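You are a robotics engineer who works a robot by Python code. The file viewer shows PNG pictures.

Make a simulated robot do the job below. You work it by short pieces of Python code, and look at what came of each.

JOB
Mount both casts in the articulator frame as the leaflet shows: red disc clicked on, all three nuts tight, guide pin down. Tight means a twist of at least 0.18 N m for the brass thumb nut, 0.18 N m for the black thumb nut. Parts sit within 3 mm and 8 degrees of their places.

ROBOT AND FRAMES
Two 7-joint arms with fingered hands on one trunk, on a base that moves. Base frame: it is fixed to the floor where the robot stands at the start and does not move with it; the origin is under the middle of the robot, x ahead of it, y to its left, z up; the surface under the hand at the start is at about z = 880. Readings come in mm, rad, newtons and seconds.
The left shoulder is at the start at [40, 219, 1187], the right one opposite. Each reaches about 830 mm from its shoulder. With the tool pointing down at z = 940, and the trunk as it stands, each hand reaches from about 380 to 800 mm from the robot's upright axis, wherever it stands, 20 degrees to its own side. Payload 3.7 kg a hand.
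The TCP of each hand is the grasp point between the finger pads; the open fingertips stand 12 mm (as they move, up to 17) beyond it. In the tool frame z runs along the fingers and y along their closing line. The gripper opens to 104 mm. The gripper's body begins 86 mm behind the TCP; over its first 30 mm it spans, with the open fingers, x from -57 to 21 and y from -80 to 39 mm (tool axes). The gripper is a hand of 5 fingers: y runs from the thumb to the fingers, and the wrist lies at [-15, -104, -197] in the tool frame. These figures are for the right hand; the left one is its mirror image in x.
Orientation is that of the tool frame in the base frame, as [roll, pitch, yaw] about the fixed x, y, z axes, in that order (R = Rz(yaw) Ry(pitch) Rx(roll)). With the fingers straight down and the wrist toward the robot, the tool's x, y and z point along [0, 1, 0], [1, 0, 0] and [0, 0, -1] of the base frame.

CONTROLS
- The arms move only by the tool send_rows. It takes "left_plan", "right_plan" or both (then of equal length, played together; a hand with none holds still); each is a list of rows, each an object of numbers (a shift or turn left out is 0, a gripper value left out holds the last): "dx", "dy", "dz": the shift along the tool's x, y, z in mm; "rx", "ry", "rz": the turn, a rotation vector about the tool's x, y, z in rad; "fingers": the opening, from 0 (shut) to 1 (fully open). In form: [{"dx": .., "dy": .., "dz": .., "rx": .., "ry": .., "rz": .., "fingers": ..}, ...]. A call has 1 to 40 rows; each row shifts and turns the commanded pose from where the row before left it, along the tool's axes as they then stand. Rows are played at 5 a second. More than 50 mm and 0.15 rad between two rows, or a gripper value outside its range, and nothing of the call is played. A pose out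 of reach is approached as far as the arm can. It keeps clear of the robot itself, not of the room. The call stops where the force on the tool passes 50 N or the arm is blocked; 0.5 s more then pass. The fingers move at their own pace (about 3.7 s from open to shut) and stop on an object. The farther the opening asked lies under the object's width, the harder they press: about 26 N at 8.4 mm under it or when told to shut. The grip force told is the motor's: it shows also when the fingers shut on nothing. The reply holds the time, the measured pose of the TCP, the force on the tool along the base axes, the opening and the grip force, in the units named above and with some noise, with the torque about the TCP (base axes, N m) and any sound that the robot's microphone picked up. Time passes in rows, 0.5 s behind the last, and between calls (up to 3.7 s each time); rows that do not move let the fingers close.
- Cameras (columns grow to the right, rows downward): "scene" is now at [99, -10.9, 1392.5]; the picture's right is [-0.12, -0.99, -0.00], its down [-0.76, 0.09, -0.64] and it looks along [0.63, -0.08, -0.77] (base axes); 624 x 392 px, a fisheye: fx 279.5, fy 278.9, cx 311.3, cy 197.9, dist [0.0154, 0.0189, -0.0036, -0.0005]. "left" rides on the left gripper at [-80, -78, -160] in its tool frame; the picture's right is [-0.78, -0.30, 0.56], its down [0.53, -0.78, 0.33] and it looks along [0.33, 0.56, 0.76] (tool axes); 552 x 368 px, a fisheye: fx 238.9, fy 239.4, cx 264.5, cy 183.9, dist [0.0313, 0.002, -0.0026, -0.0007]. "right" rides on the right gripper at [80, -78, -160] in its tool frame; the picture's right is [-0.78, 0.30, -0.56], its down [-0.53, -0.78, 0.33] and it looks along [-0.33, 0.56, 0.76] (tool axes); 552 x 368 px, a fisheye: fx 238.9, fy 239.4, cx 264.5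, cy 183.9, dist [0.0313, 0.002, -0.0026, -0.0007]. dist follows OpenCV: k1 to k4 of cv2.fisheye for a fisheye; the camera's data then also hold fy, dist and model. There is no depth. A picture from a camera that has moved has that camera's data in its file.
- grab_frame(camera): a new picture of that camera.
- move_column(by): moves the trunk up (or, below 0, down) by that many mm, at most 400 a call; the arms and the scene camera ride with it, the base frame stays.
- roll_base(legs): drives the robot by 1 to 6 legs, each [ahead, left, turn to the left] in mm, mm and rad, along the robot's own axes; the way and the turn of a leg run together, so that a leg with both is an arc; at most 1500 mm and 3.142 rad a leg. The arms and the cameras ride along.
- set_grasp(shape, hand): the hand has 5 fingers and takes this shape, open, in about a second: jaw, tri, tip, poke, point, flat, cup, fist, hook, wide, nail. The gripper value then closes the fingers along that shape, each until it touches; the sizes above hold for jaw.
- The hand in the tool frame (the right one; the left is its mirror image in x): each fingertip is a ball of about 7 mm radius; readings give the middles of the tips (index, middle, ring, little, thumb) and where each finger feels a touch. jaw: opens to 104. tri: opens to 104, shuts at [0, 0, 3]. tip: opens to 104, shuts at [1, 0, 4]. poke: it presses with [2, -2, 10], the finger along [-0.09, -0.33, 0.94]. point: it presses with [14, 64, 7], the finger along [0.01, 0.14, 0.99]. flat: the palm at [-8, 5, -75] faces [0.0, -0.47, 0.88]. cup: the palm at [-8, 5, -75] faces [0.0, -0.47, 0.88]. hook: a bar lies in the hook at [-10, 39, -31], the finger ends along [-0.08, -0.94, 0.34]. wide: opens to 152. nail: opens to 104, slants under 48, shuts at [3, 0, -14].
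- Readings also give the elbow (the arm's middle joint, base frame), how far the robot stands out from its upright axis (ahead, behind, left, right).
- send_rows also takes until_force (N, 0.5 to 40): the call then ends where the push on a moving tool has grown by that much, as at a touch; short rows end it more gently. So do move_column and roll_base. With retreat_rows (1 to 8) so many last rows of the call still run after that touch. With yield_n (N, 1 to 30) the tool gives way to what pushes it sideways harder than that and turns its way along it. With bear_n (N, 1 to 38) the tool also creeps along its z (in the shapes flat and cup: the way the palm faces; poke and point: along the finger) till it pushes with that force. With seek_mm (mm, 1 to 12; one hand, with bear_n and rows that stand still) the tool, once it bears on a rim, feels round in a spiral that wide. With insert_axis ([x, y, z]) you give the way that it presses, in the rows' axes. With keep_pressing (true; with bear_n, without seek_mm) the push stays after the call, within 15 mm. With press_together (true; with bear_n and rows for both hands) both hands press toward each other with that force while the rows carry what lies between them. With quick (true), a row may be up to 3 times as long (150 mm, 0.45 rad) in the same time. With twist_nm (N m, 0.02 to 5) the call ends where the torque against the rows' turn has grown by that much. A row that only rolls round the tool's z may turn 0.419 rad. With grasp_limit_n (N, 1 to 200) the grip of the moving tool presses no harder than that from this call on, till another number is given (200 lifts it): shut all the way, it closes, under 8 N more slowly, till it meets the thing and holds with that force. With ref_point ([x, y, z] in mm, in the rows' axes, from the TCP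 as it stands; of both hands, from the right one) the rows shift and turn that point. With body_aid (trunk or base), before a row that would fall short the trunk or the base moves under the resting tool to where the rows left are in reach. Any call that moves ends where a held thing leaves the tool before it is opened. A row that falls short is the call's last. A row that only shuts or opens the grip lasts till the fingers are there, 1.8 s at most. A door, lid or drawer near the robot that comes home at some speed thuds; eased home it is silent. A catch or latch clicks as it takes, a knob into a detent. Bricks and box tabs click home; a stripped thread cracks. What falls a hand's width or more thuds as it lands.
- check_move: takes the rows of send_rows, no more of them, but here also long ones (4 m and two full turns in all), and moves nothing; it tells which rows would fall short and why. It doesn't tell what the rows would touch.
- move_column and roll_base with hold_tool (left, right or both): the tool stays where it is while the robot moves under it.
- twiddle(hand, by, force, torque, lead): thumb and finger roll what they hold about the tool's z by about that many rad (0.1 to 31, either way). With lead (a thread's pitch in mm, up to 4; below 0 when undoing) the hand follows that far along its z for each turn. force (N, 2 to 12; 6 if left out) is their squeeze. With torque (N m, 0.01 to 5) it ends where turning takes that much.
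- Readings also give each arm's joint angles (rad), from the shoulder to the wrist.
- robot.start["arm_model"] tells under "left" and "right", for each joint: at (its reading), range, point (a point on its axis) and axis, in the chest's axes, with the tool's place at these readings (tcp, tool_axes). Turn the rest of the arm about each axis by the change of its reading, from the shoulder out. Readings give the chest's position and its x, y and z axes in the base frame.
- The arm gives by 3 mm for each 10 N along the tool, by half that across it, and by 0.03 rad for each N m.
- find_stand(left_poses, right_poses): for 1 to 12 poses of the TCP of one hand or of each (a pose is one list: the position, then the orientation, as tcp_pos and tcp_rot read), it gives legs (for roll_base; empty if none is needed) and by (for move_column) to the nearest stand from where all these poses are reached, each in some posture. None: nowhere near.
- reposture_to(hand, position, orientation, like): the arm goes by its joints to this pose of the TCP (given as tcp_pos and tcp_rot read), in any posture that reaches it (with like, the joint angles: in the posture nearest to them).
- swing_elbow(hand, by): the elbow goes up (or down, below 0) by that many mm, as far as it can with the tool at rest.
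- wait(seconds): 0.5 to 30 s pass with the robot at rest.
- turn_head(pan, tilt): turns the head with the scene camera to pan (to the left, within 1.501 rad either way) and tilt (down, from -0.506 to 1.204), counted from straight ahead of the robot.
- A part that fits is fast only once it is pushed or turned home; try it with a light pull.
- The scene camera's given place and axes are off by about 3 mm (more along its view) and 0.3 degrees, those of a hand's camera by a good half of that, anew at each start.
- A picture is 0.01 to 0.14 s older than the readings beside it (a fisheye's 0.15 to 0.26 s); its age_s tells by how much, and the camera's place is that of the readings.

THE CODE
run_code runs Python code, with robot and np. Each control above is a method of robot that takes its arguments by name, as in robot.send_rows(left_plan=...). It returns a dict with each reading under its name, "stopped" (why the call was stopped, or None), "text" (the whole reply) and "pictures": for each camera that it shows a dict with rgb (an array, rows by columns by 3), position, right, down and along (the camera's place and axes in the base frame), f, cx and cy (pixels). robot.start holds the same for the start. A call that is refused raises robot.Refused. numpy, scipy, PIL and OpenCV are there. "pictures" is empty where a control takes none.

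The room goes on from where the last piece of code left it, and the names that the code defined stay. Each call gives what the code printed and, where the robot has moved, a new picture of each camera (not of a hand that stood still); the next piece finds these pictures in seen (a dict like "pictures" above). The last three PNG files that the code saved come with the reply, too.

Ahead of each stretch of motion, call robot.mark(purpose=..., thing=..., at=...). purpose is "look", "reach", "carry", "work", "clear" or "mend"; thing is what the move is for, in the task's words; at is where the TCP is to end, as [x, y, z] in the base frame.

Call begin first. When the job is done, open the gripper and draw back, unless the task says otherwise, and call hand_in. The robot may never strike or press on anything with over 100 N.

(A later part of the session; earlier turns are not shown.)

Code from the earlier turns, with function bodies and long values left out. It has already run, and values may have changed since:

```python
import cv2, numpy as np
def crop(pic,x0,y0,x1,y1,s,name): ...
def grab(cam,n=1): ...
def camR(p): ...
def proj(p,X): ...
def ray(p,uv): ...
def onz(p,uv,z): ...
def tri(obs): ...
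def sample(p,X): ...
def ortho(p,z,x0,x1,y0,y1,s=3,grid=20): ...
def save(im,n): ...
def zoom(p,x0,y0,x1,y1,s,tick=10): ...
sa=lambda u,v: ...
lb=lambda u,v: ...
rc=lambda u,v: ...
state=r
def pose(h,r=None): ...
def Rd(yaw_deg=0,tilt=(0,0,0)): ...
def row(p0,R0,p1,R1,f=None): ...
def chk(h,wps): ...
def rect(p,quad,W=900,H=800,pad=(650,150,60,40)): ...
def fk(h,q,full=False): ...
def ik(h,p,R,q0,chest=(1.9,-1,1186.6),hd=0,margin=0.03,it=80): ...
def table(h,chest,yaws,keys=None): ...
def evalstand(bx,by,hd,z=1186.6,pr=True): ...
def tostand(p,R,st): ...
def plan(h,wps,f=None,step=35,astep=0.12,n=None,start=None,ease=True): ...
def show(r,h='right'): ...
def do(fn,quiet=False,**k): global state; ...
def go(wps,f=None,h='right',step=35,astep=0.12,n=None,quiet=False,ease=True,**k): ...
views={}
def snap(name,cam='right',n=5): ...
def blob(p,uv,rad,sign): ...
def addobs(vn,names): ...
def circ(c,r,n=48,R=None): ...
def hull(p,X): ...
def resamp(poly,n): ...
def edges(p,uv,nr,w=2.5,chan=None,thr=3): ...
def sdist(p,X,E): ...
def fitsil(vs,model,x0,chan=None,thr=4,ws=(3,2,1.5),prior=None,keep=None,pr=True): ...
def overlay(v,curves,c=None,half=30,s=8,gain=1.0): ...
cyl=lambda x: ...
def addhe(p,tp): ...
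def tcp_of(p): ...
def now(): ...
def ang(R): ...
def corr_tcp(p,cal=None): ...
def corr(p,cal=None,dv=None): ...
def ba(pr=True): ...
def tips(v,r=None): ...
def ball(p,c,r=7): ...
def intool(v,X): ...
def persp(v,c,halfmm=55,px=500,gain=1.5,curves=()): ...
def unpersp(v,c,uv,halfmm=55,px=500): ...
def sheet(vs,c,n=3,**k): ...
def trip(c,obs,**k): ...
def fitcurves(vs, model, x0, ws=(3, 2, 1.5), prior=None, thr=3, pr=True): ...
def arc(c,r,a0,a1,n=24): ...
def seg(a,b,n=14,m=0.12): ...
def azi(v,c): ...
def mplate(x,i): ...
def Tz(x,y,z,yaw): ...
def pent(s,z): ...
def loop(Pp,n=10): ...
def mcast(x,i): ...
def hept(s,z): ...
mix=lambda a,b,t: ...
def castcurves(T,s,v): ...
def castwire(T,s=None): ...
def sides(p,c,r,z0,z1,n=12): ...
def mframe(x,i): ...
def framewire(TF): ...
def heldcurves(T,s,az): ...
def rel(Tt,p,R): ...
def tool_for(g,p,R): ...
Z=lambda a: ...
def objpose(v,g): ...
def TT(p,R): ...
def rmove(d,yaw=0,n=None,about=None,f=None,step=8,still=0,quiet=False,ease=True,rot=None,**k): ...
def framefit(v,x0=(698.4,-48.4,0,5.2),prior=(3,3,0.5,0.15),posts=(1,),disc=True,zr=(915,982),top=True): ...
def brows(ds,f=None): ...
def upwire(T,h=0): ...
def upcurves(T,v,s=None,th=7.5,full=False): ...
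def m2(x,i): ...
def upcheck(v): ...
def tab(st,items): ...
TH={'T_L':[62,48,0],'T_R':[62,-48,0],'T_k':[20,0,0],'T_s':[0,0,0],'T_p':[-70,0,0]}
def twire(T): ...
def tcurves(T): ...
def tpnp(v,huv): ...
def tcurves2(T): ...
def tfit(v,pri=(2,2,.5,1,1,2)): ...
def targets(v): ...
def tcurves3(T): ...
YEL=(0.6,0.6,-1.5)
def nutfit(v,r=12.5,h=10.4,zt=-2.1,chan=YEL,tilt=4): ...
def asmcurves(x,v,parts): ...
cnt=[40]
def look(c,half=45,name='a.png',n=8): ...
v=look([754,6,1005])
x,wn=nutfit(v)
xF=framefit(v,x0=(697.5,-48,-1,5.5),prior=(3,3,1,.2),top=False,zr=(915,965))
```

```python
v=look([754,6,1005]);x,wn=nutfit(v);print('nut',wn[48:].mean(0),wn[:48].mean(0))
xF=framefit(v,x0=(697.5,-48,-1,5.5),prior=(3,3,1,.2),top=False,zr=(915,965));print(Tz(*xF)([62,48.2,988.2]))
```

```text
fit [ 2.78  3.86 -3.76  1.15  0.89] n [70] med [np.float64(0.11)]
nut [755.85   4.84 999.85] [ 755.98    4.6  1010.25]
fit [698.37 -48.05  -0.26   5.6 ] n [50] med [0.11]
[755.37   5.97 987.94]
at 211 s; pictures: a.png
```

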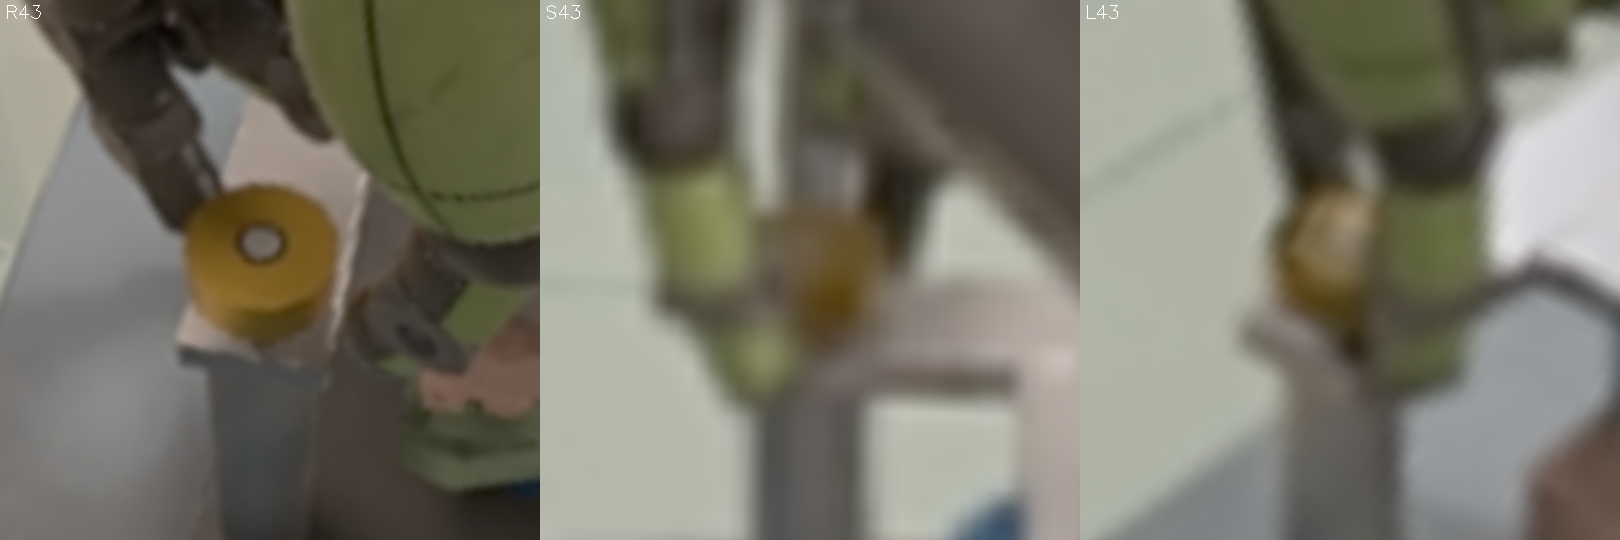

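```python
print(state['text']);print({k:v for k,v in state.items() if not k.startswith(('left','right','text','pictures'))})
save(sheet(['R42','R43'],[754,6,1002],n=2,px=800,halfmm=35,gain=1.7),'a.png')
```

```text
time: 210.6
left_tcp_pos: [523.5, 356.0, 1176.0]
left_tcp_rot: [3.138, 0.001, 1.051]
left_wrist_force: [-0.7, 0.1, -0.5]
left_mean force: [0.15, 0.02, -0.03]
left_torque: [-0.01, 0.0, -0.02]
left_opening: 103.7
left_grasp_force: 0.0
left_shape: jaw
left_fingertips: [[-5.8, 58.1, 3.2], [11.3, 58.5, 4.2], [27.6, 59.7, 0.5], [42.8, 56.6, -18.8], [0.0, -59.3, 2.6]]
left_joint angles: [1.642, 0.709, -0.99, 1.197, 1.625, -1.566, -0.351]
left_elbow: [193.0, 420.2, 1213.6]
right_tcp_pos: [751.2, 4.1, 1006.5]
right_tcp_rot: [-3.139, 0.001, 1.078]
right_wrist_force: [-0.1, 0.3, 0.7]
right_mean force: [-0.07, -0.88, -0.02]
right_torque: [0.01, 0.03, 0.02]
right_opening: 30.4
right_grasp_force: 0.1
right_shape: tip
right_fingertips: [[-0.5, 22.2, 3.9], [-8.4, -3.8, -50.0], [-24.8, -6.2, -59.8], [-37.3, -7.1, -64.6], [-2.4, -23.5, 2.7]]
right_joint angles: [1.271, 0.101, -0.735, 0.958, 0.152, -1.794, 1.194]
right_elbow: [468.4, -168.8, 1102.1]
trunk travel left (down, up): [-421.0, 51.0]
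robot x, y, heading: [61.5, -66.3, 0.354]
stands out: [714.0, 328.0, 489.0, 314.0]
chest position: [66.3, -63.5, 1184.1]
chest axes: [[0.9388, 0.3444, -0.0035], [-0.3444, 0.9388, -0.001], [0.003, 0.0022, 1.0]]
head pan, tilt: [-0.332, 0.801]
fingers rolled: 12.776
strokes: 15
{'stopped': None, 'time': 210.6, 'trunk travel left (down, up)': [-421.0, 51.0], 'robot x, y, heading': [61.5, -66.3, 0.354], 'stands out': [714.0, 328.0, 489.0, 314.0], 'chest position': [66.3, -63.5, 1184.1], 'chest axes': [[0.9388, 0.3444, -0.0035], [-0.3444, 0.9388, -0.001], [0.003, 0.0022, 1.0]], 'head pan, tilt': [-0.332, 0.801], 'fingers rolled': 12.776, 'strokes': 15}
at 211 s; pictures: a.png
```

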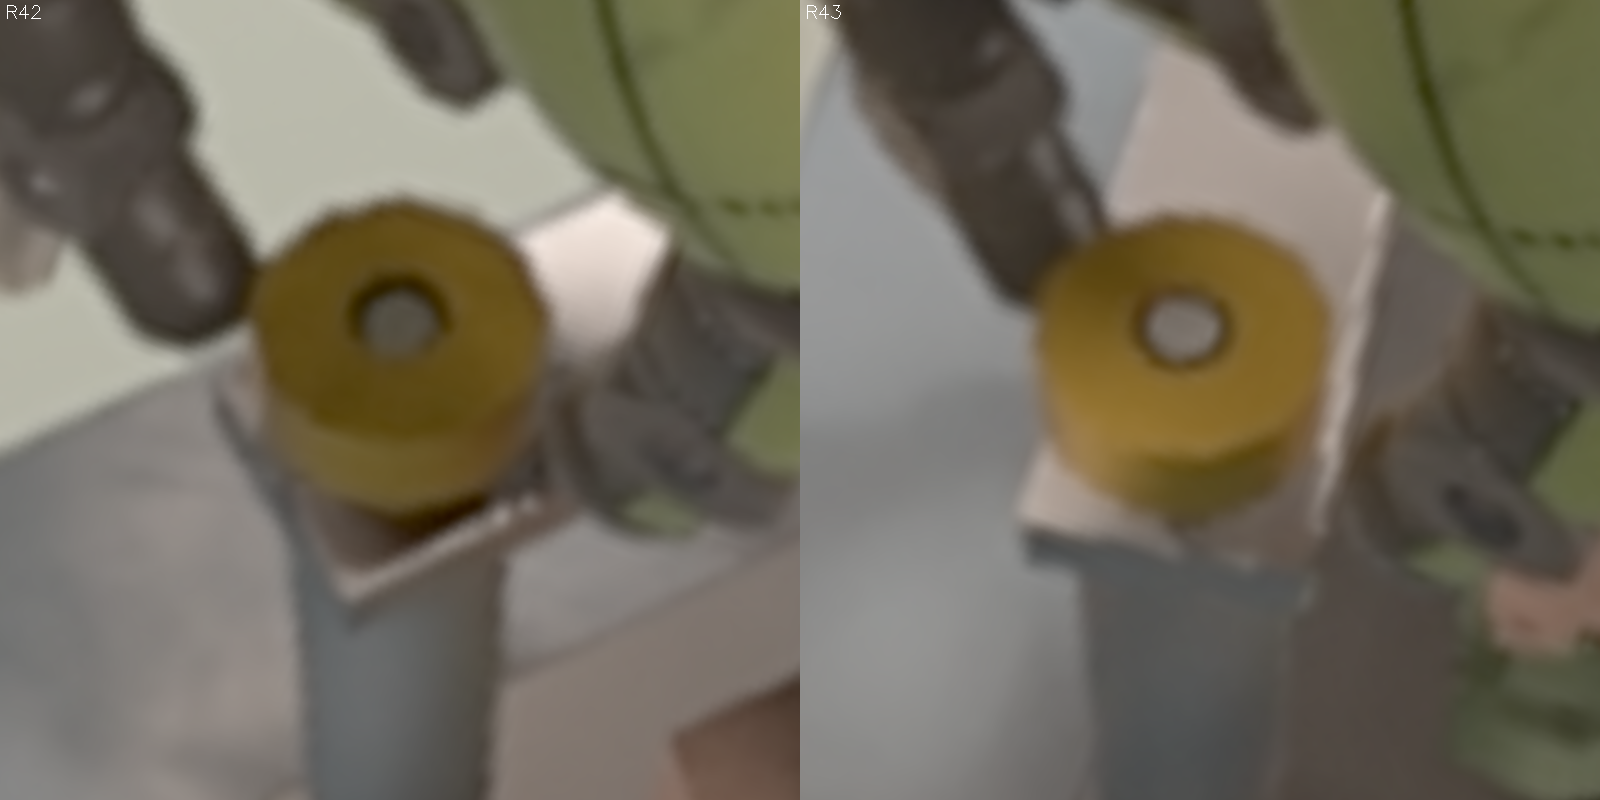

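```python
do('send_rows',True,right_plan=plan('right',[([754.1,5.5,1008.5],Rd(12))],f=32/104,astep=0.14)+[{}]);print(pose('right')[0],ang(pose('right')[1]))
do('send_rows',right_plan=[{'fingers':0},{},{}],grasp_limit_n=30)
```

```text
[ 755.4    5.4 1008.1] [12.16 -0.25 -0.18]
time: 215.2
right_tcp_pos: [753.9, 5.8, 1007.3]
right_tcp_rot: [3.141, 0.004, 1.779]
right_wrist_force: [-0.1, -2.0, 0.2]
right_mean force: [-0.31, -0.41, 0.0]
right_torque: [0.01, -0.02, -0.05]
right_opening: 20.0
right_grasp_force: 26.4
right_shape: tip
right_fingertips: [[0.9, 15.9, 2.8], [-7.6, -2.0, -59.1], [-24.6, -5.2, -65.7], [-37.1, -6.2, -70.6], [1.1, -17.5, 1.5]]
right_touch: [[1.0, 13.0, 2.6], -, -, -, [-0.8, -12.3, 1.6]]
right_joint angles: [1.18, 0.278, -0.67, 1.187, 0.447, -1.536, 0.588]
right_elbow: [472.7, -228.4, 1082.1]
right joints allow a turn about the tool's z of: [1.047, -1.222]
chest position: [65.1, -64.3, 1184.3]
at 215 s; pictures: scene, right
```

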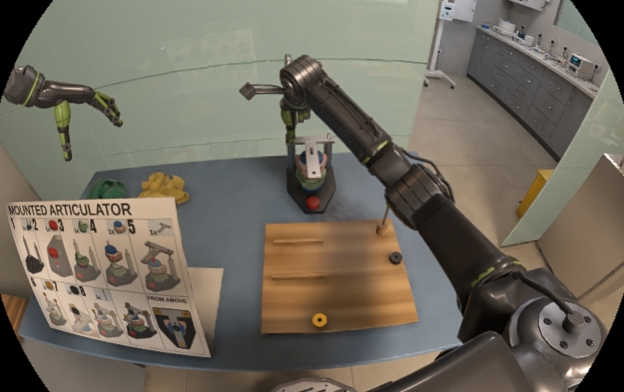

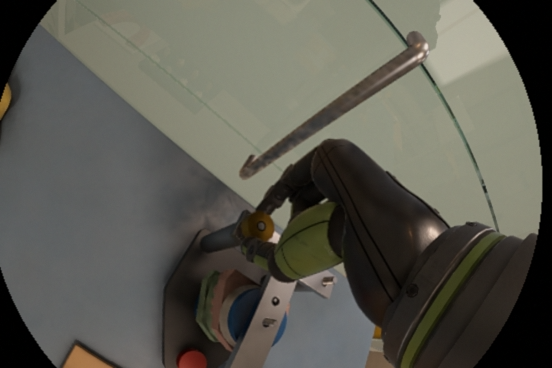

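```python
va=look([754,6,1005])
do('send_rows',right_plan=[{'rz':0.03}]*16,twist_nm=0.25)
vb=look([754,6,1005])
save(np.hstack([ortho(corr(views[v]),1010,725,785,-25,35,10,0) for v in('R43',va,vb)]),'b.png')
```

```text
time: 219.9
right_tcp_pos: [753.8, 6.7, 1007.3]
right_tcp_rot: [-3.141, 0.004, 1.366]
right_wrist_force: [-0.4, -1.1, 0.9]
right_torque: [-0.01, -0.01, 0.25]
right_opening: 19.4
right_grasp_force: 26.0
right_shape: tip
right_fingertips: [[1.9, 15.7, 3.2], [-7.6, -2.0, -59.1], [-25.3, -3.9, -65.7], [-37.5, -5.0, -71.2], [-1.1, -16.3, 1.9]]
right_touch: [[1.1, 12.1, 3.7], -, -, -, [-0.1, -11.5, 1.9]]
right_joint angles: [1.222, 0.171, -0.7, 1.084, 0.23, -1.693, 0.949]
right_elbow: [469.8, -192.4, 1089.5]
right joints allow a turn about the tool's z of: [0.698, -1.745]
chest position: [65.3, -64.1, 1184.3]
stopped in row 15 (right hand): the torque grew by the amount asked; the commanded pose is now the measured one
at 220 s; pictures: scene, right, a.png, b.png
```

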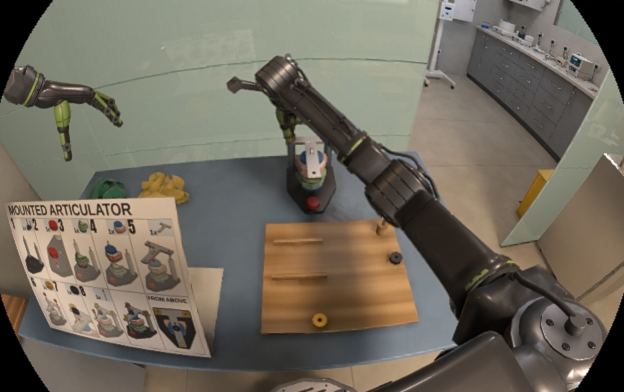

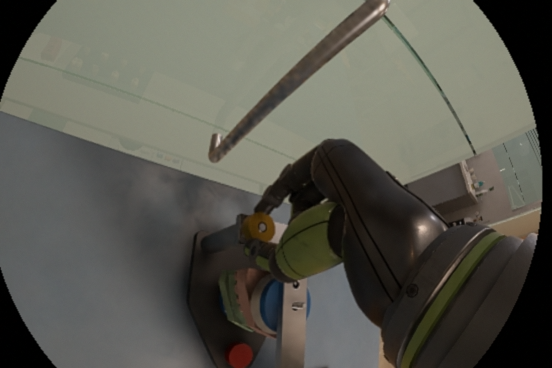

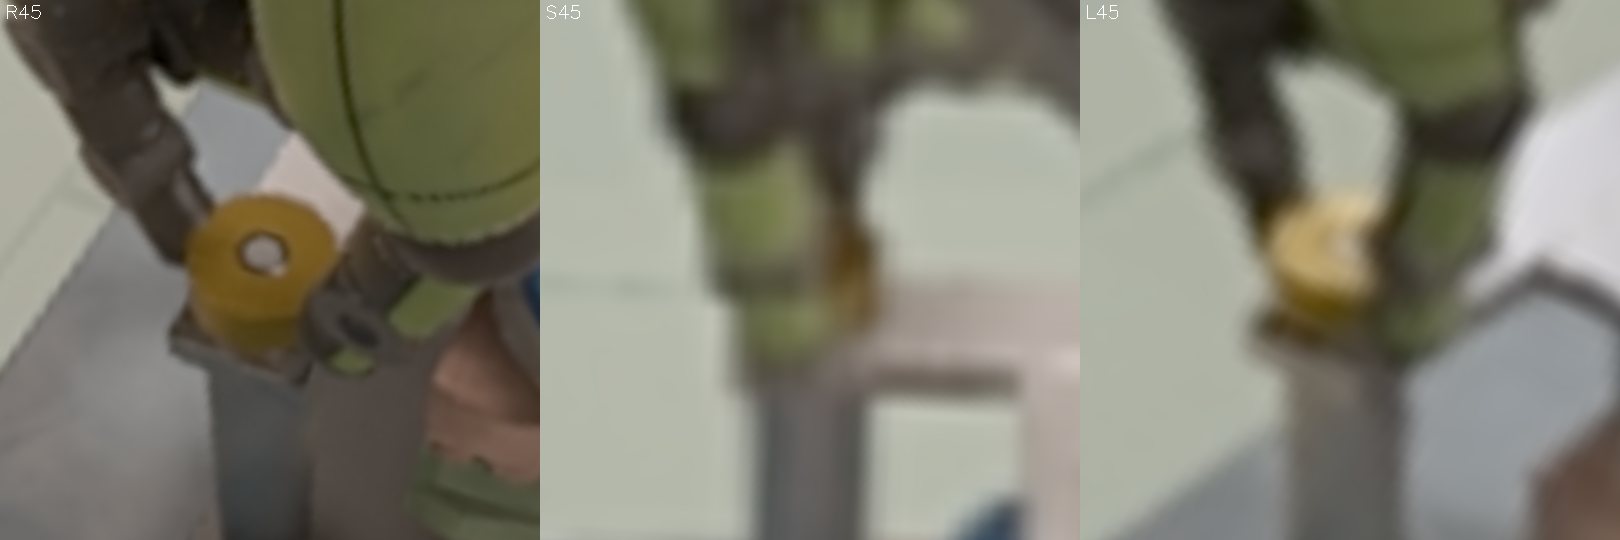

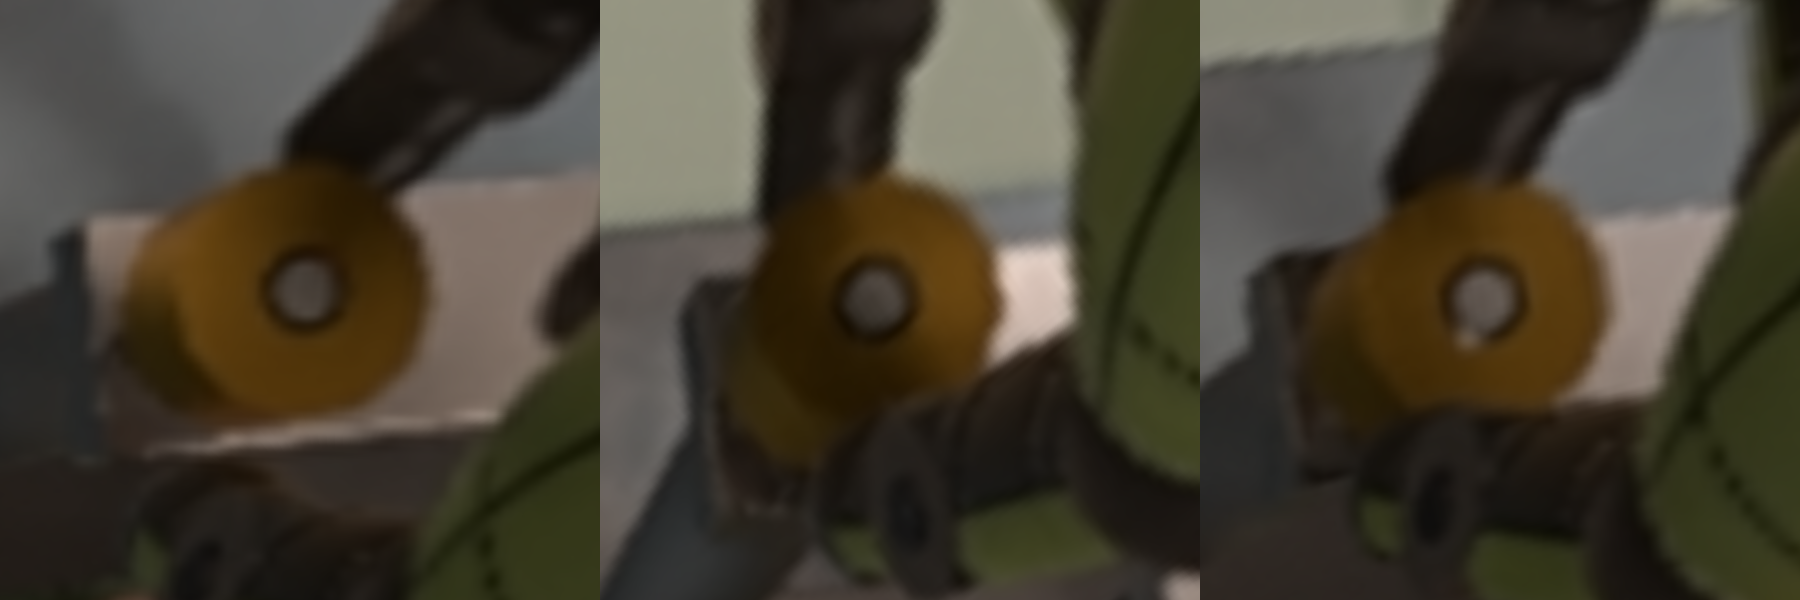

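```python
xF=framefit(vb,x0=(697.5,-48,-1,5.5),prior=(3,3,1,1),top=False,zr=(915,965))
RN=Rd(114);n2=np.array([336.2,-69.3,902.0])
p,R=pose('right')
wps=[(p+[-3,0,38],R),([640,-20,1060],Rd(25)),([440,-55,1020],Rd(90)),(n2+[0,0,30],RN)]
o=chk('right',wps+[(n2,RN),([480,-70,1040],Rd(80)),([764,-90,1044],Rd(20)),([764,-90,1005],Rd(-25))]);print(o['text'])
if 'every row' in o['text']:
    robot.mark(purpose='clear',thing='brass thumb nut',at=[float(a) for a in wps[0][0]])
    do('send_rows',True,right_plan=[{'fingers':35/104}])
    robot.mark(purpose='reach',thing='second brass thumb nut',at=[float(a) for a in n2])
    do('send_rows',right_plan=plan('right',wps,step=28,astep=0.135)+[{}])
```

```text
fit [698.05 -47.11  -1.21   5.92] n [54] med [0.11]
every row is in reach
right fingertips at the last pose, as now bent (base frame): [[778.0, -96.0, 1003.0], [757.0, -97.0, 1065.0], [749.0, -112.0, 1072.0], [743.0, -122.0, 1077.0], [748.0, -84.0, 1004.0]]
time: 227.6
right_tcp_pos: [337.5, -70.8, 930.9]
right_tcp_rot: [-3.141, -0.001, -2.727]
right_wrist_force: [0.5, 0.5, 0.6]
right_torque: [-0.01, -0.03, -0.03]
right_opening: 36.3
right_grasp_force: 0.1
right_shape: tip
right_fingertips: [[-0.4, 25.1, 3.5], [-8.7, -3.7, -46.9], [-24.8, -6.4, -55.5], [-36.5, -9.0, -61.4], [-0.2, -26.0, 2.6]]
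right_joint angles: [0.476, 0.747, -0.569, 2.456, 1.389, -1.55, -0.38]
right_elbow: [362.8, -408.6, 976.9]
right joints allow a turn about the tool's z of: [0.175, -3.665]
chest position: [63.9, -65.0, 1183.0]
at 228 s; pictures: scene, right
```

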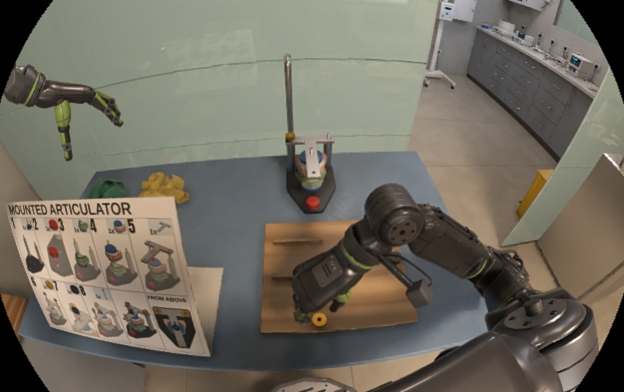

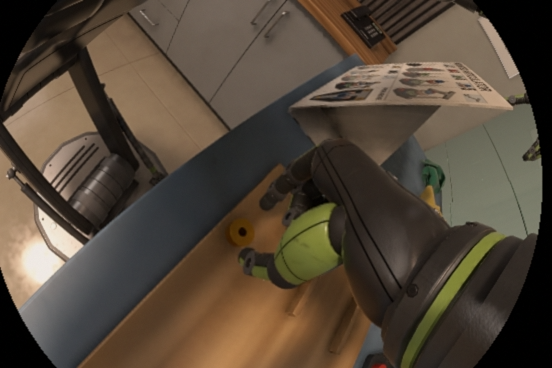

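```python
R46=snap('R46',n=8);cnt[0]=50
xn2=fitsil(['R46'],cyl,[336.2,-69.3,892.2,902.5,12.5],chan=YEL,prior=[3,3,.2,.2,.1])
save(sheet(['R46'],[337,-70,905],n=1,px=700,halfmm=50,gain=1.6,curves=[cyl(xn2),tips('R46')]),'a.png')
```

```text
fit [335.15 -69.5  892.2  902.49  12.48] n [70] med [np.float64(0.17)]
at 228 s; pictures: a.png
```

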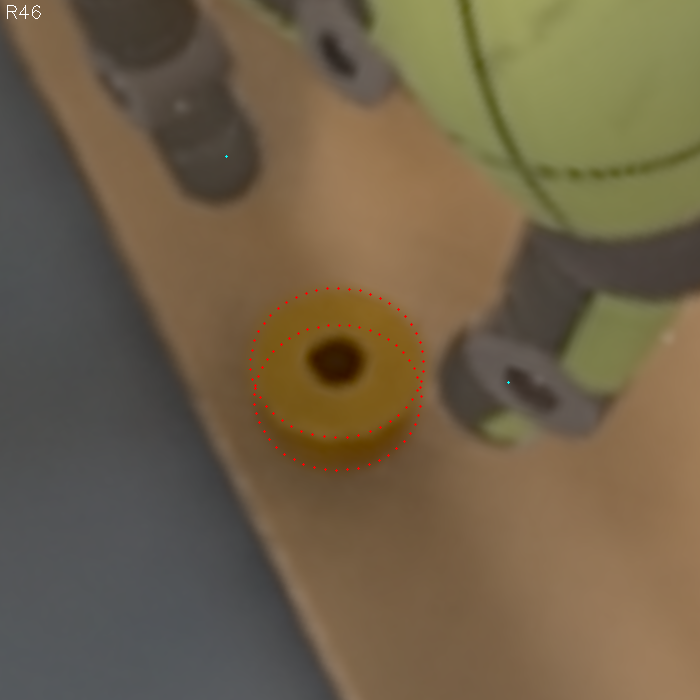

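```python
do('swing_elbow',hand='right',by=100)
n2=np.array([335.5,-69.4,901.6])
do('send_rows',right_plan=plan('right',[(n2,RN)],step=8))
```

```text
time: 228.7
right_tcp_pos: [337.5, -70.5, 930.8]
right_tcp_rot: [-3.141, -0.001, -2.725]
right_wrist_force: [-0.2, -0.3, 0.1]
right_torque: [0.0, 0.01, -0.03]
right_opening: 36.3
right_grasp_force: 0.1
right_shape: tip
right_fingertips: [[-0.4, 25.1, 3.5], [-8.7, -3.7, -46.9], [-24.8, -6.4, -55.5], [-36.5, -9.0, -61.4], [-0.2, -26.0, 2.6]]
right_joint angles: [0.878, 0.995, -1.051, 2.456, 1.47, -1.175, -0.323]
right_elbow: [402.2, -445.3, 1070.5]
chest position: [64.7, -64.6, 1183.7]
time: 230.2
right_tcp_pos: [335.7, -67.8, 902.3]
right_tcp_rot: [3.141, -0.003, -2.725]
right_wrist_force: [-0.2, 0.0, 0.2]
right_torque: [-0.01, -0.03, 0.01]
right_opening: 36.3
right_grasp_force: 0.0
right_shape: tip
right_fingertips: [[-0.4, 25.1, 3.5], [-8.7, -3.7, -46.9], [-24.8, -6.4, -55.5], [-36.5, -9.0, -61.4], [-0.2, -26.0, 2.6]]
right_joint angles: [0.803, 0.991, -1.093, 2.429, 1.384, -1.127, -0.363]
right_elbow: [395.3, -450.6, 1061.8]
right joints allow a turn about the tool's z of: [0.175, -3.665]
chest position: [64.7, -64.7, 1183.7]
at 230 s; pictures: scene, right
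```

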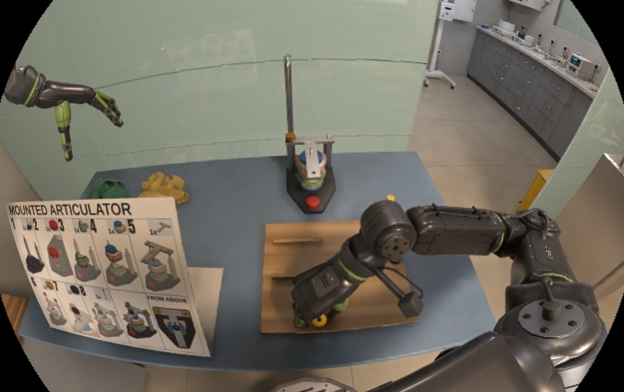

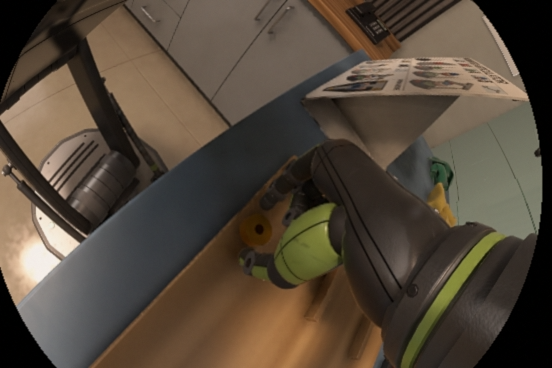

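```python
R47=snap('R47',n=8);x,wn=nutfit('R47',tilt=.1,zt=pose('right')[0][2]-902.5)
S47=snap('S47','scene',8)
save(np.hstack([sheet(['R47'],[337,-70,905],n=1,px=600,halfmm=50,gain=1.6,curves=[wn,tips('R47')]),sheet(['S16','S47'],[520,-215,950],n=2,px=600,halfmm=80)]),'a.png')
```

```text
fit [ 0.47 -0.24  0.67  0.   -0.  ] n [70] med [np.float64(0.13)]
at 230 s; pictures: a.png
```

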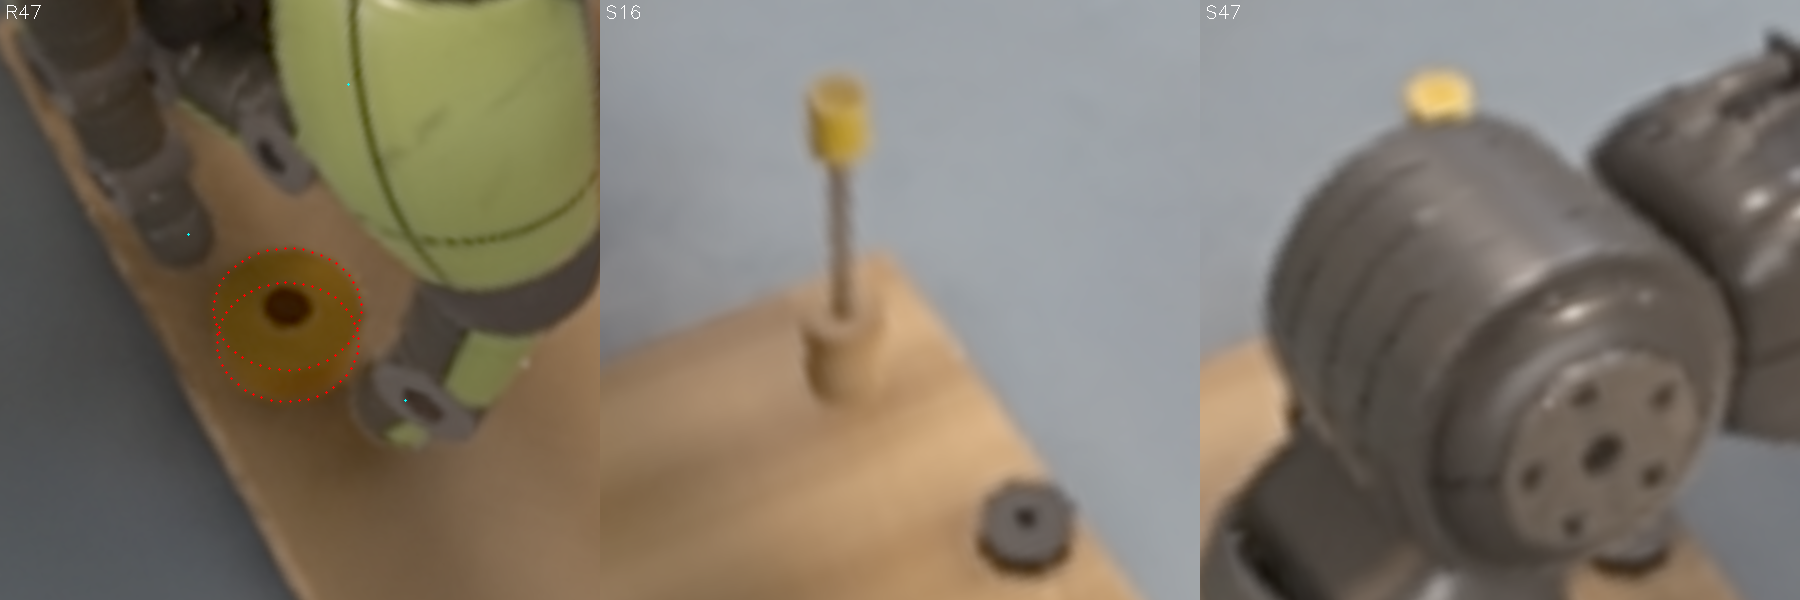

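```python
do('send_rows',right_plan=[{'dz':1.2,'fingers':30/104},{'fingers':10/104},{}],grasp_limit_n=12)
if state['right_grasp_force']>5 and state['right_opening']>15:
    robot.mark(purpose='carry',thing='second brass thumb nut',at=[763,-90,1012])
    RP=Rd(28)
    do('send_rows',right_plan=plan('right',[([345,-68,948],Rd(112)),([480,-60,1045],Rd(85)),([665,-80,1068],Rd(45)),([763,-90.5,1040],RP)],step=28)+[{},{}])
```

```text
time: 231.7
right_tcp_pos: [335.9, -68.7, 901.6]
right_tcp_rot: [3.141, -0.003, -2.725]
right_wrist_force: [-0.7, 0.1, 0.2]
right_mean force: [0.01, -0.24, -0.1]
right_torque: [-0.03, 0.01, -0.04]
right_opening: 23.1
right_grasp_force: 12.0
right_shape: tip
right_fingertips: [[1.7, 16.9, 4.4], [-7.9, -2.8, -53.2], [-24.6, -6.0, -62.3], [-36.3, -7.4, -66.9], [0.2, -16.7, 2.8]]
right_touch: [[1.4, 11.9, 2.8], -, -, -, [-0.1, -12.7, 1.8]]
right_joint angles: [0.801, 0.991, -1.094, 2.428, 1.381, -1.126, -0.365]
right_elbow: [394.3, -452.9, 1059.0]
right joints allow a turn about the tool's z of: [0.175, -3.665]
chest position: [64.7, -64.7, 1183.7]
time: 237.2
right_tcp_pos: [762.1, -89.2, 1040.5]
right_tcp_rot: [3.137, 0.0, 2.06]
right_wrist_force: [0.7, -0.1, -0.2]
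right_mean force: [-0.24, -0.2, -0.65]
right_torque: [-0.03, -0.01, 0.01]
right_opening: 21.9
right_grasp_force: 11.7
right_shape: tip
right_fingertips: [[-0.3, 16.7, 2.9], [-7.7, -2.4, -59.0], [-25.6, -4.3, -64.5], [-37.8, -4.5, -70.8], [0.2, -17.1, 2.5]]
right_touch: [[-0.2, 12.0, 3.0], -, -, -, [0.4, -11.6, 2.8]]
right_joint angles: [1.372, 0.691, -1.018, 1.288, 1.061, -1.312, 0.354]
right_elbow: [474.9, -351.6, 1143.5]
right joints allow a turn about the tool's z of: [1.745, -1.047]
chest position: [65.0, -64.9, 1182.9]
at 237 s; pictures: scene, right
```

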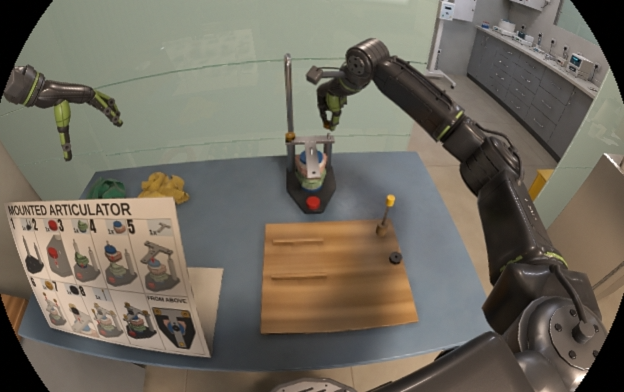

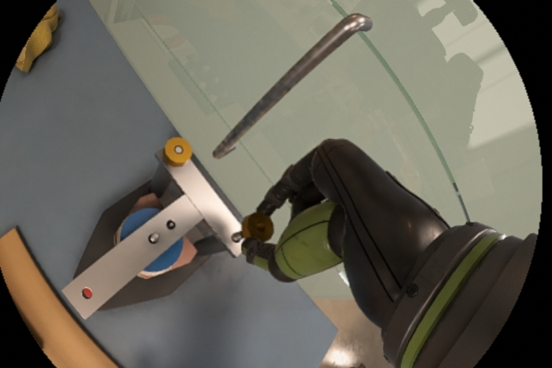

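```python
v=look([764,-90,1015],name='b.png');x,wn=nutfit(v,zt=-1.2);print('nut',wn[48:].mean(0),wn[:48].mean(0))
save(sheet([v],[740,-60,1005],n=1,px=1100,halfmm=85,gain=1.4,curves=[wn]+framewire(Tz(698,-48,0,5.7))[::2]+twire(Tz(698.6,-49,996,6.3))[:2]),'a.png')
```

```text
fit [-0.08  2.48  0.6   0.56  0.56] n [58] med [np.float64(0.21)]
nut [ 764.32  -88.05 1029.51] [ 764.4   -88.12 1039.91]
at 237 s; pictures: b.png, a.png
```

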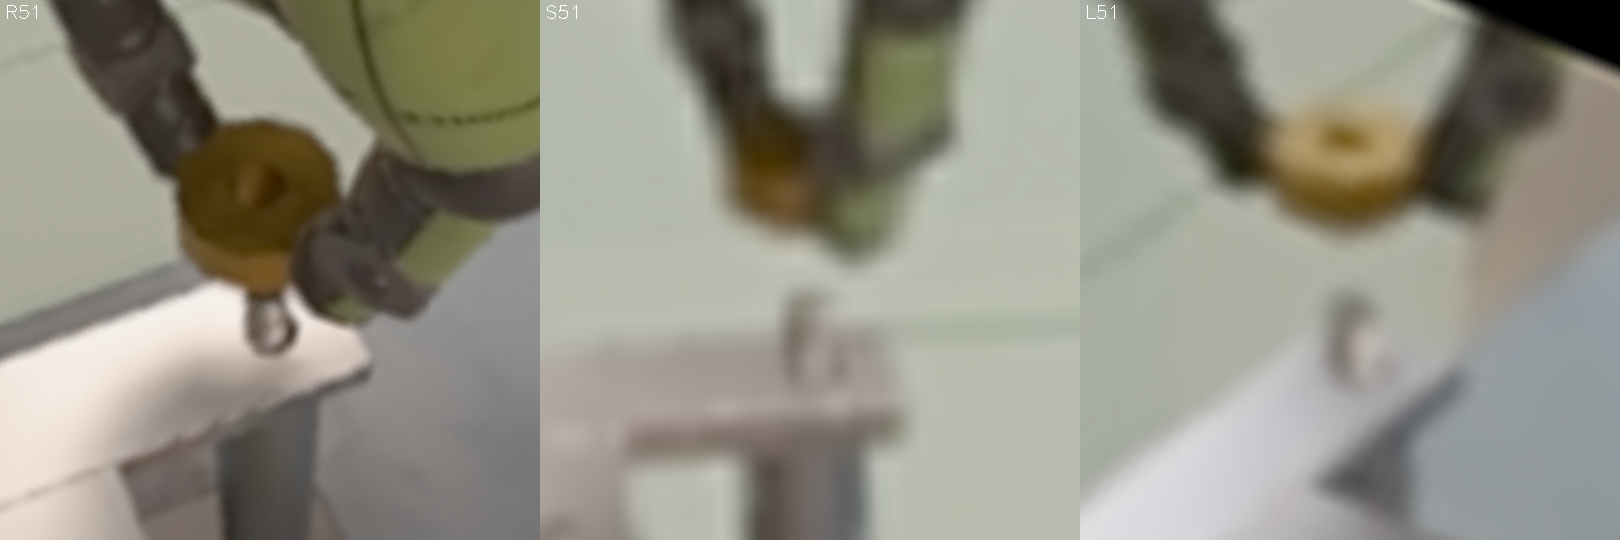

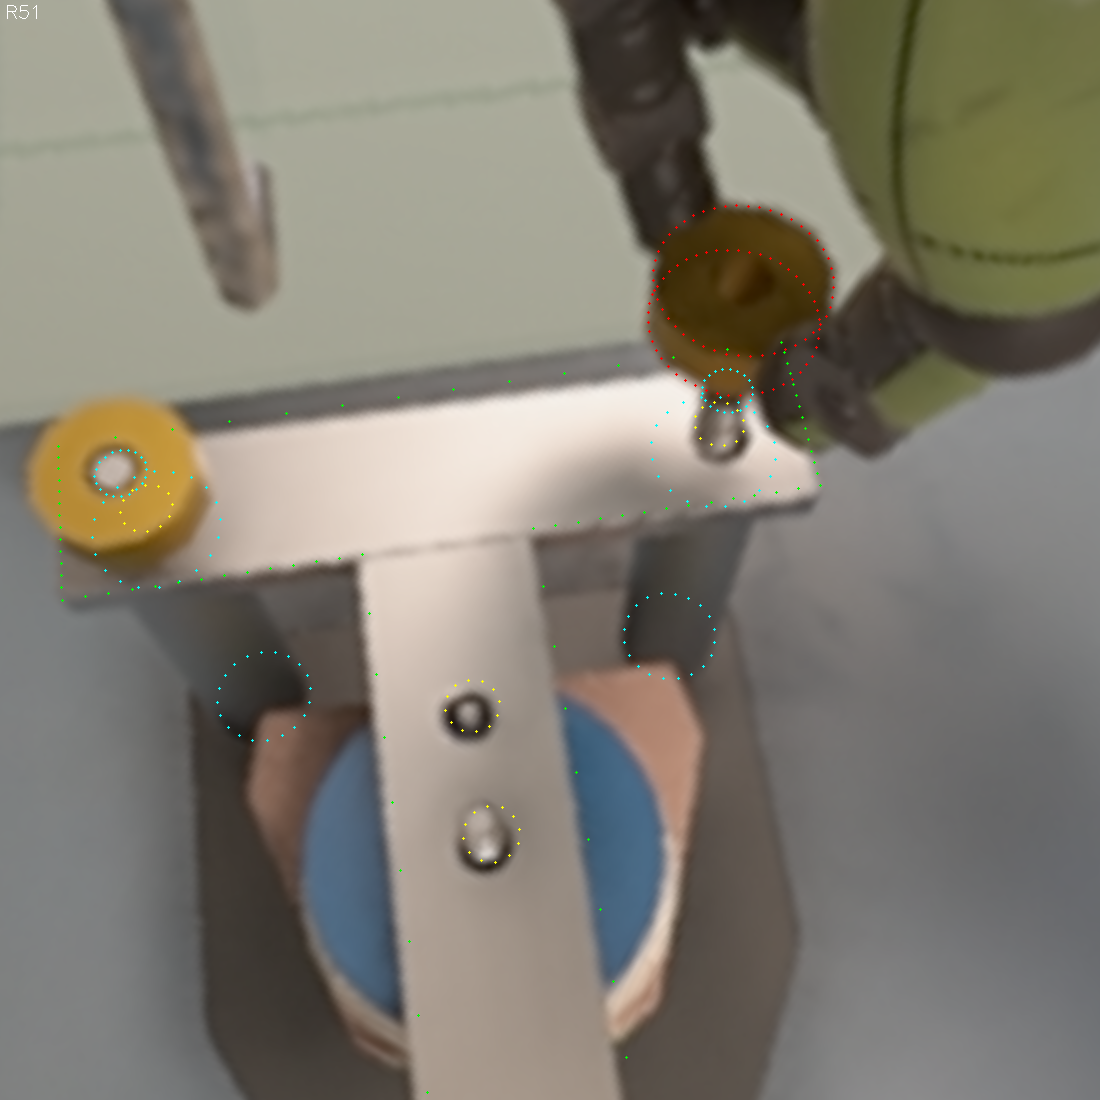

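```python
xa=fitcurves([v],lambda x,i:asmcurves(x,v,['Lstem','Rstem','Rfront','front'])+[(seg(Tz(*x)([76,25,0]),Tz(*x)([76,-35,0]),12),None)],[697,-48,996,6],ws=(3,2,1.5),prior=[3,3,1,.5])
hs=onz(corr(views[v]),unpersp(v,[740,-60,1005],(720,437),halfmm=85,px=1100),xa[2]);print(Tz(*xa)(TH['T_R']),hs)
d=hs[:2]-wn.mean(0)[:2]+[0.7,-0.2];print(d)
rmove([d[0],d[1],-13],step=5,still=1)
```

```text
fit [696.28 -47.85 995.45   5.65] n [61] med [0.12]
[762.71 -89.51 995.45] [763.22 -89.9  995.45]
[-0.44 -2.01]
time: 239.1
right_tcp_pos: [761.3, -92.4, 1029.3]
right_tcp_rot: [3.137, 0.0, 2.06]
right_wrist_force: [-1.1, 0.2, -1.3]
right_torque: [0.0, -0.02, 0.01]
right_opening: 21.9
right_grasp_force: 12.0
right_shape: tip
right_fingertips: [[-0.3, 16.7, 2.9], [-7.7, -2.4, -59.0], [-25.6, -4.3, -64.5], [-37.8, -4.5, -70.8], [-0.1, -16.8, 1.9]]
right_touch: [[-0.1, 12.1, 2.9], -, -, -, [0.1, -12.3, 2.0]]
right_joint angles: [1.344, 0.703, -1.018, 1.304, 1.054, -1.293, 0.358]
right_elbow: [475.2, -352.1, 1136.5]
right joints allow a turn about the tool's z of: [1.745, -1.047]
chest position: [65.0, -64.9, 1182.9]
at 239 s; pictures: scene, right
```

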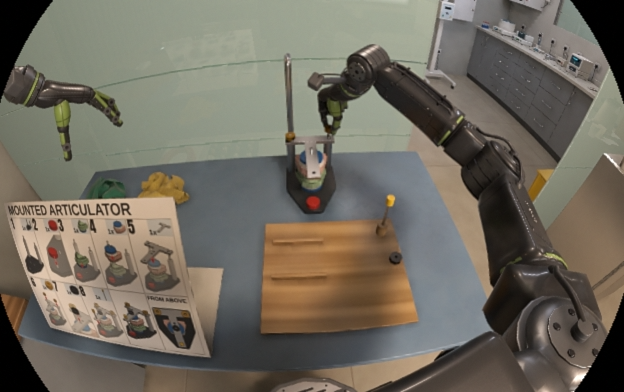

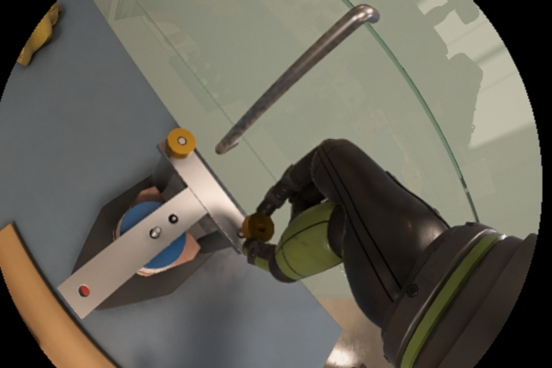

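```python
def Tin(v,parts=('Lstem','Rstem','front'),back=True,x0=(697,-48,996,6)):
    return fitcurves([v],lambda x,i:asmcurves(x,v,parts)+([(seg(Tz(*x)([76,25,0]),Tz(*x)([76,-25,0]),12),None),(seg(Tz(*x)([48,16,0]),Tz(*x)([48,45,0]),8),None)] if back else []),x0,ws=(3,2,1.5),prior=[3,3,1,.3])
v=look([764,-90,1010]);x,wn=nutfit(v,zt=-1.2);print('nut',wn[48:].mean(0),wn[:48].mean(0))
xa=Tin(v);print(Tz(*xa)(TH['T_R']))
```

```text
fit [-0.54  2.41  0.28  0.71  0.54] n [57] med [np.float64(0.12)]
nut [ 763.66  -91.71 1018.63] [ 763.77  -91.76 1029.03]
fit [696.3  -48.65 996.4    5.45] n [52] med [0.07]
[762.57 -90.55 996.4 ]
at 239 s; pictures: a.png
```

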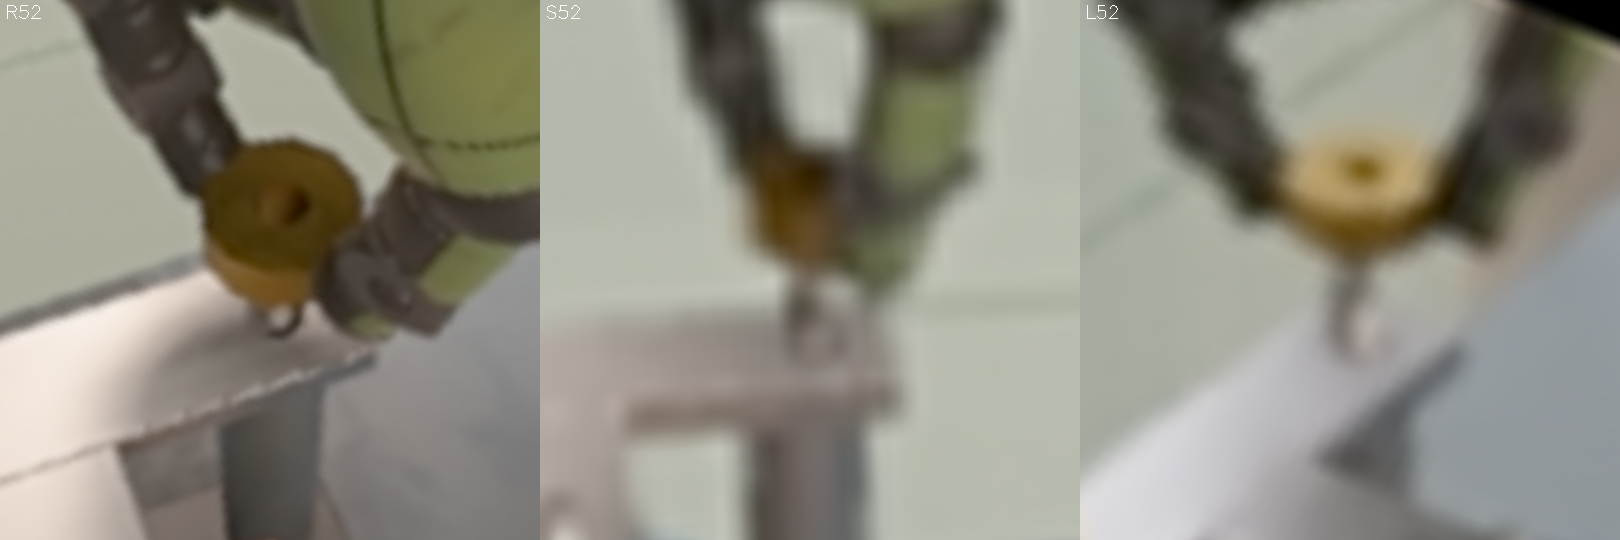

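```python
do('send_rows',right_plan=brows([[0.3,0.6,-1.4]]+[[0,0,-1.5]]*14),until_force=3)
v=look([764,-90,1008])
```

```text
time: 242.1
right_tcp_pos: [762.2, -90.9, 1013.9]
right_tcp_rot: [3.134, 0.001, 2.062]
right_wrist_force: [1.1, 0.7, 0.4]
right_torque: [0.01, -0.04, 0.01]
right_opening: 22.3
right_grasp_force: 12.3
right_shape: tip
right_fingertips: [[-0.2, 17.2, 4.2], [-7.7, -2.4, -59.0], [-25.6, -4.3, -64.5], [-37.8, -4.5, -70.8], [0.5, -16.7, 1.7]]
right_touch: [[-0.2, 13.1, 2.8], -, -, -, [-0.3, -10.3, 1.8]]
right_joint angles: [1.314, 0.703, -1.019, 1.306, 1.04, -1.265, 0.361]
right_elbow: [474.2, -352.7, 1129.1]
right joints allow a turn about the tool's z of: [1.745, -1.047]
chest position: [65.1, -64.6, 1182.9]
stopped in row 13 (right hand): the force on the tool changed by as much as was asked; the commanded pose now lies on the row's line, as far along as the tool got
at 242 s; pictures: scene, right, a.png
```

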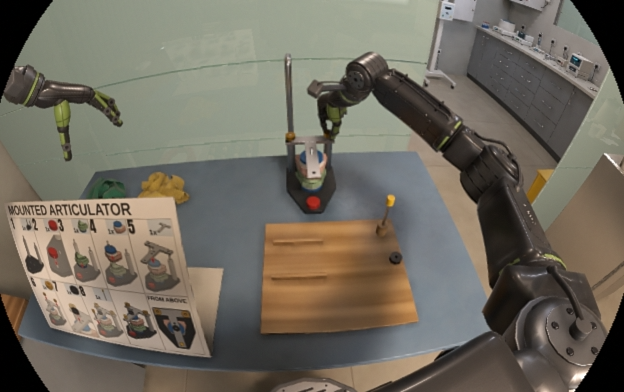

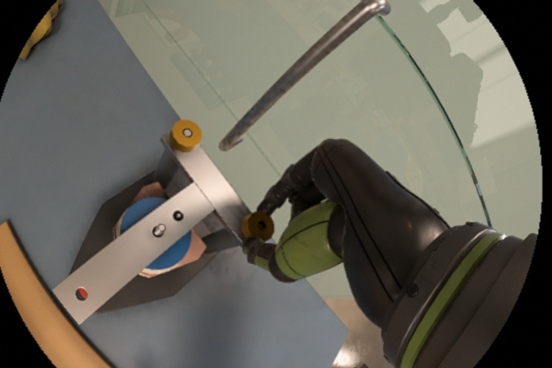

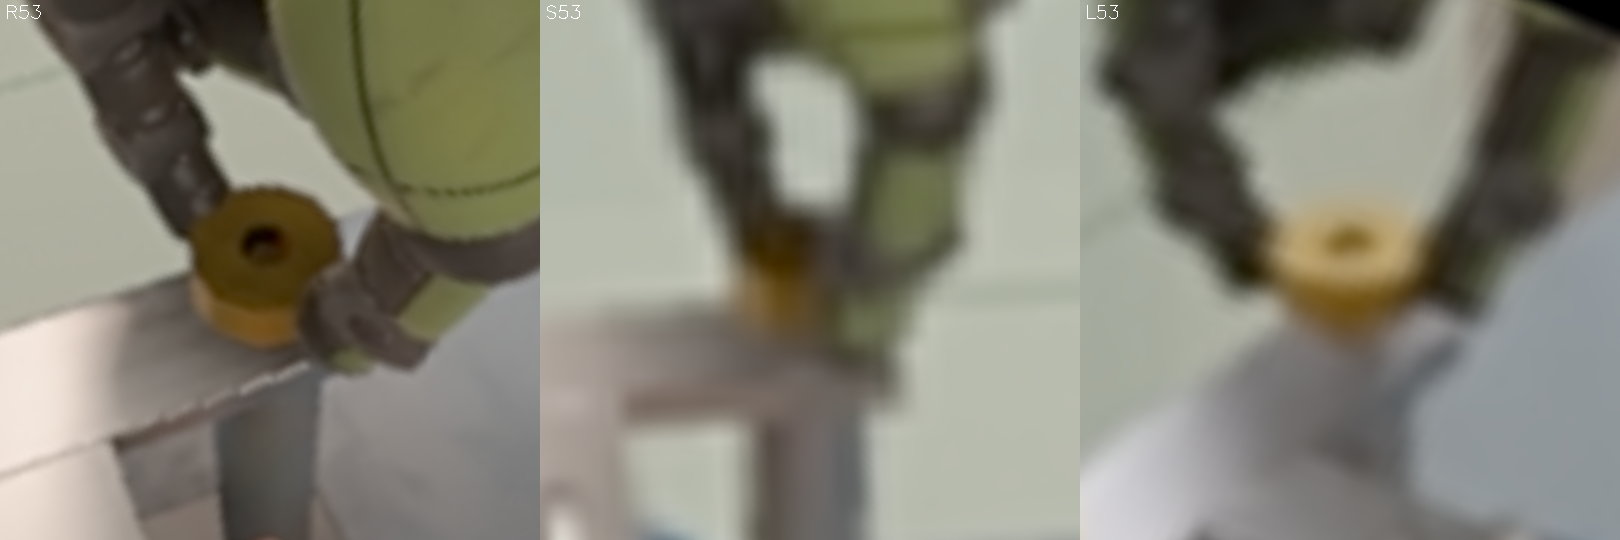

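```python
robot.mark(purpose='work',thing='second brass thumb nut',at=[762.5,-91,1009])
do('twiddle',hand='right',by=20.0,force=8,torque=0.07,lead=1.5)
```

```text
time: 284.0
right_tcp_pos: [760.8, -90.1, 1009.5]
right_tcp_rot: [3.134, -0.001, 2.063]
right_wrist_force: [0.1, 0.2, -0.2]
right_torque: [-0.01, 0.03, -0.04]
right_opening: 31.7
right_grasp_force: 0.0
right_shape: tip
right_fingertips: [[0.6, 22.1, 4.0], [-8.4, -3.5, -51.9], [-24.7, -4.6, -59.2], [-36.9, -6.0, -65.4], [0.6, -20.4, 1.5]]
right_joint angles: [1.307, 0.703, -1.019, 1.306, 1.038, -1.258, 0.36]
right_elbow: [473.9, -356.5, 1127.9]
chest position: [65.1, -64.8, 1182.9]
fingers rolled: 15.027
strokes: 21
stopped: the twist at the wrist rose to the torque asked for
at 284 s; pictures: scene, right
```

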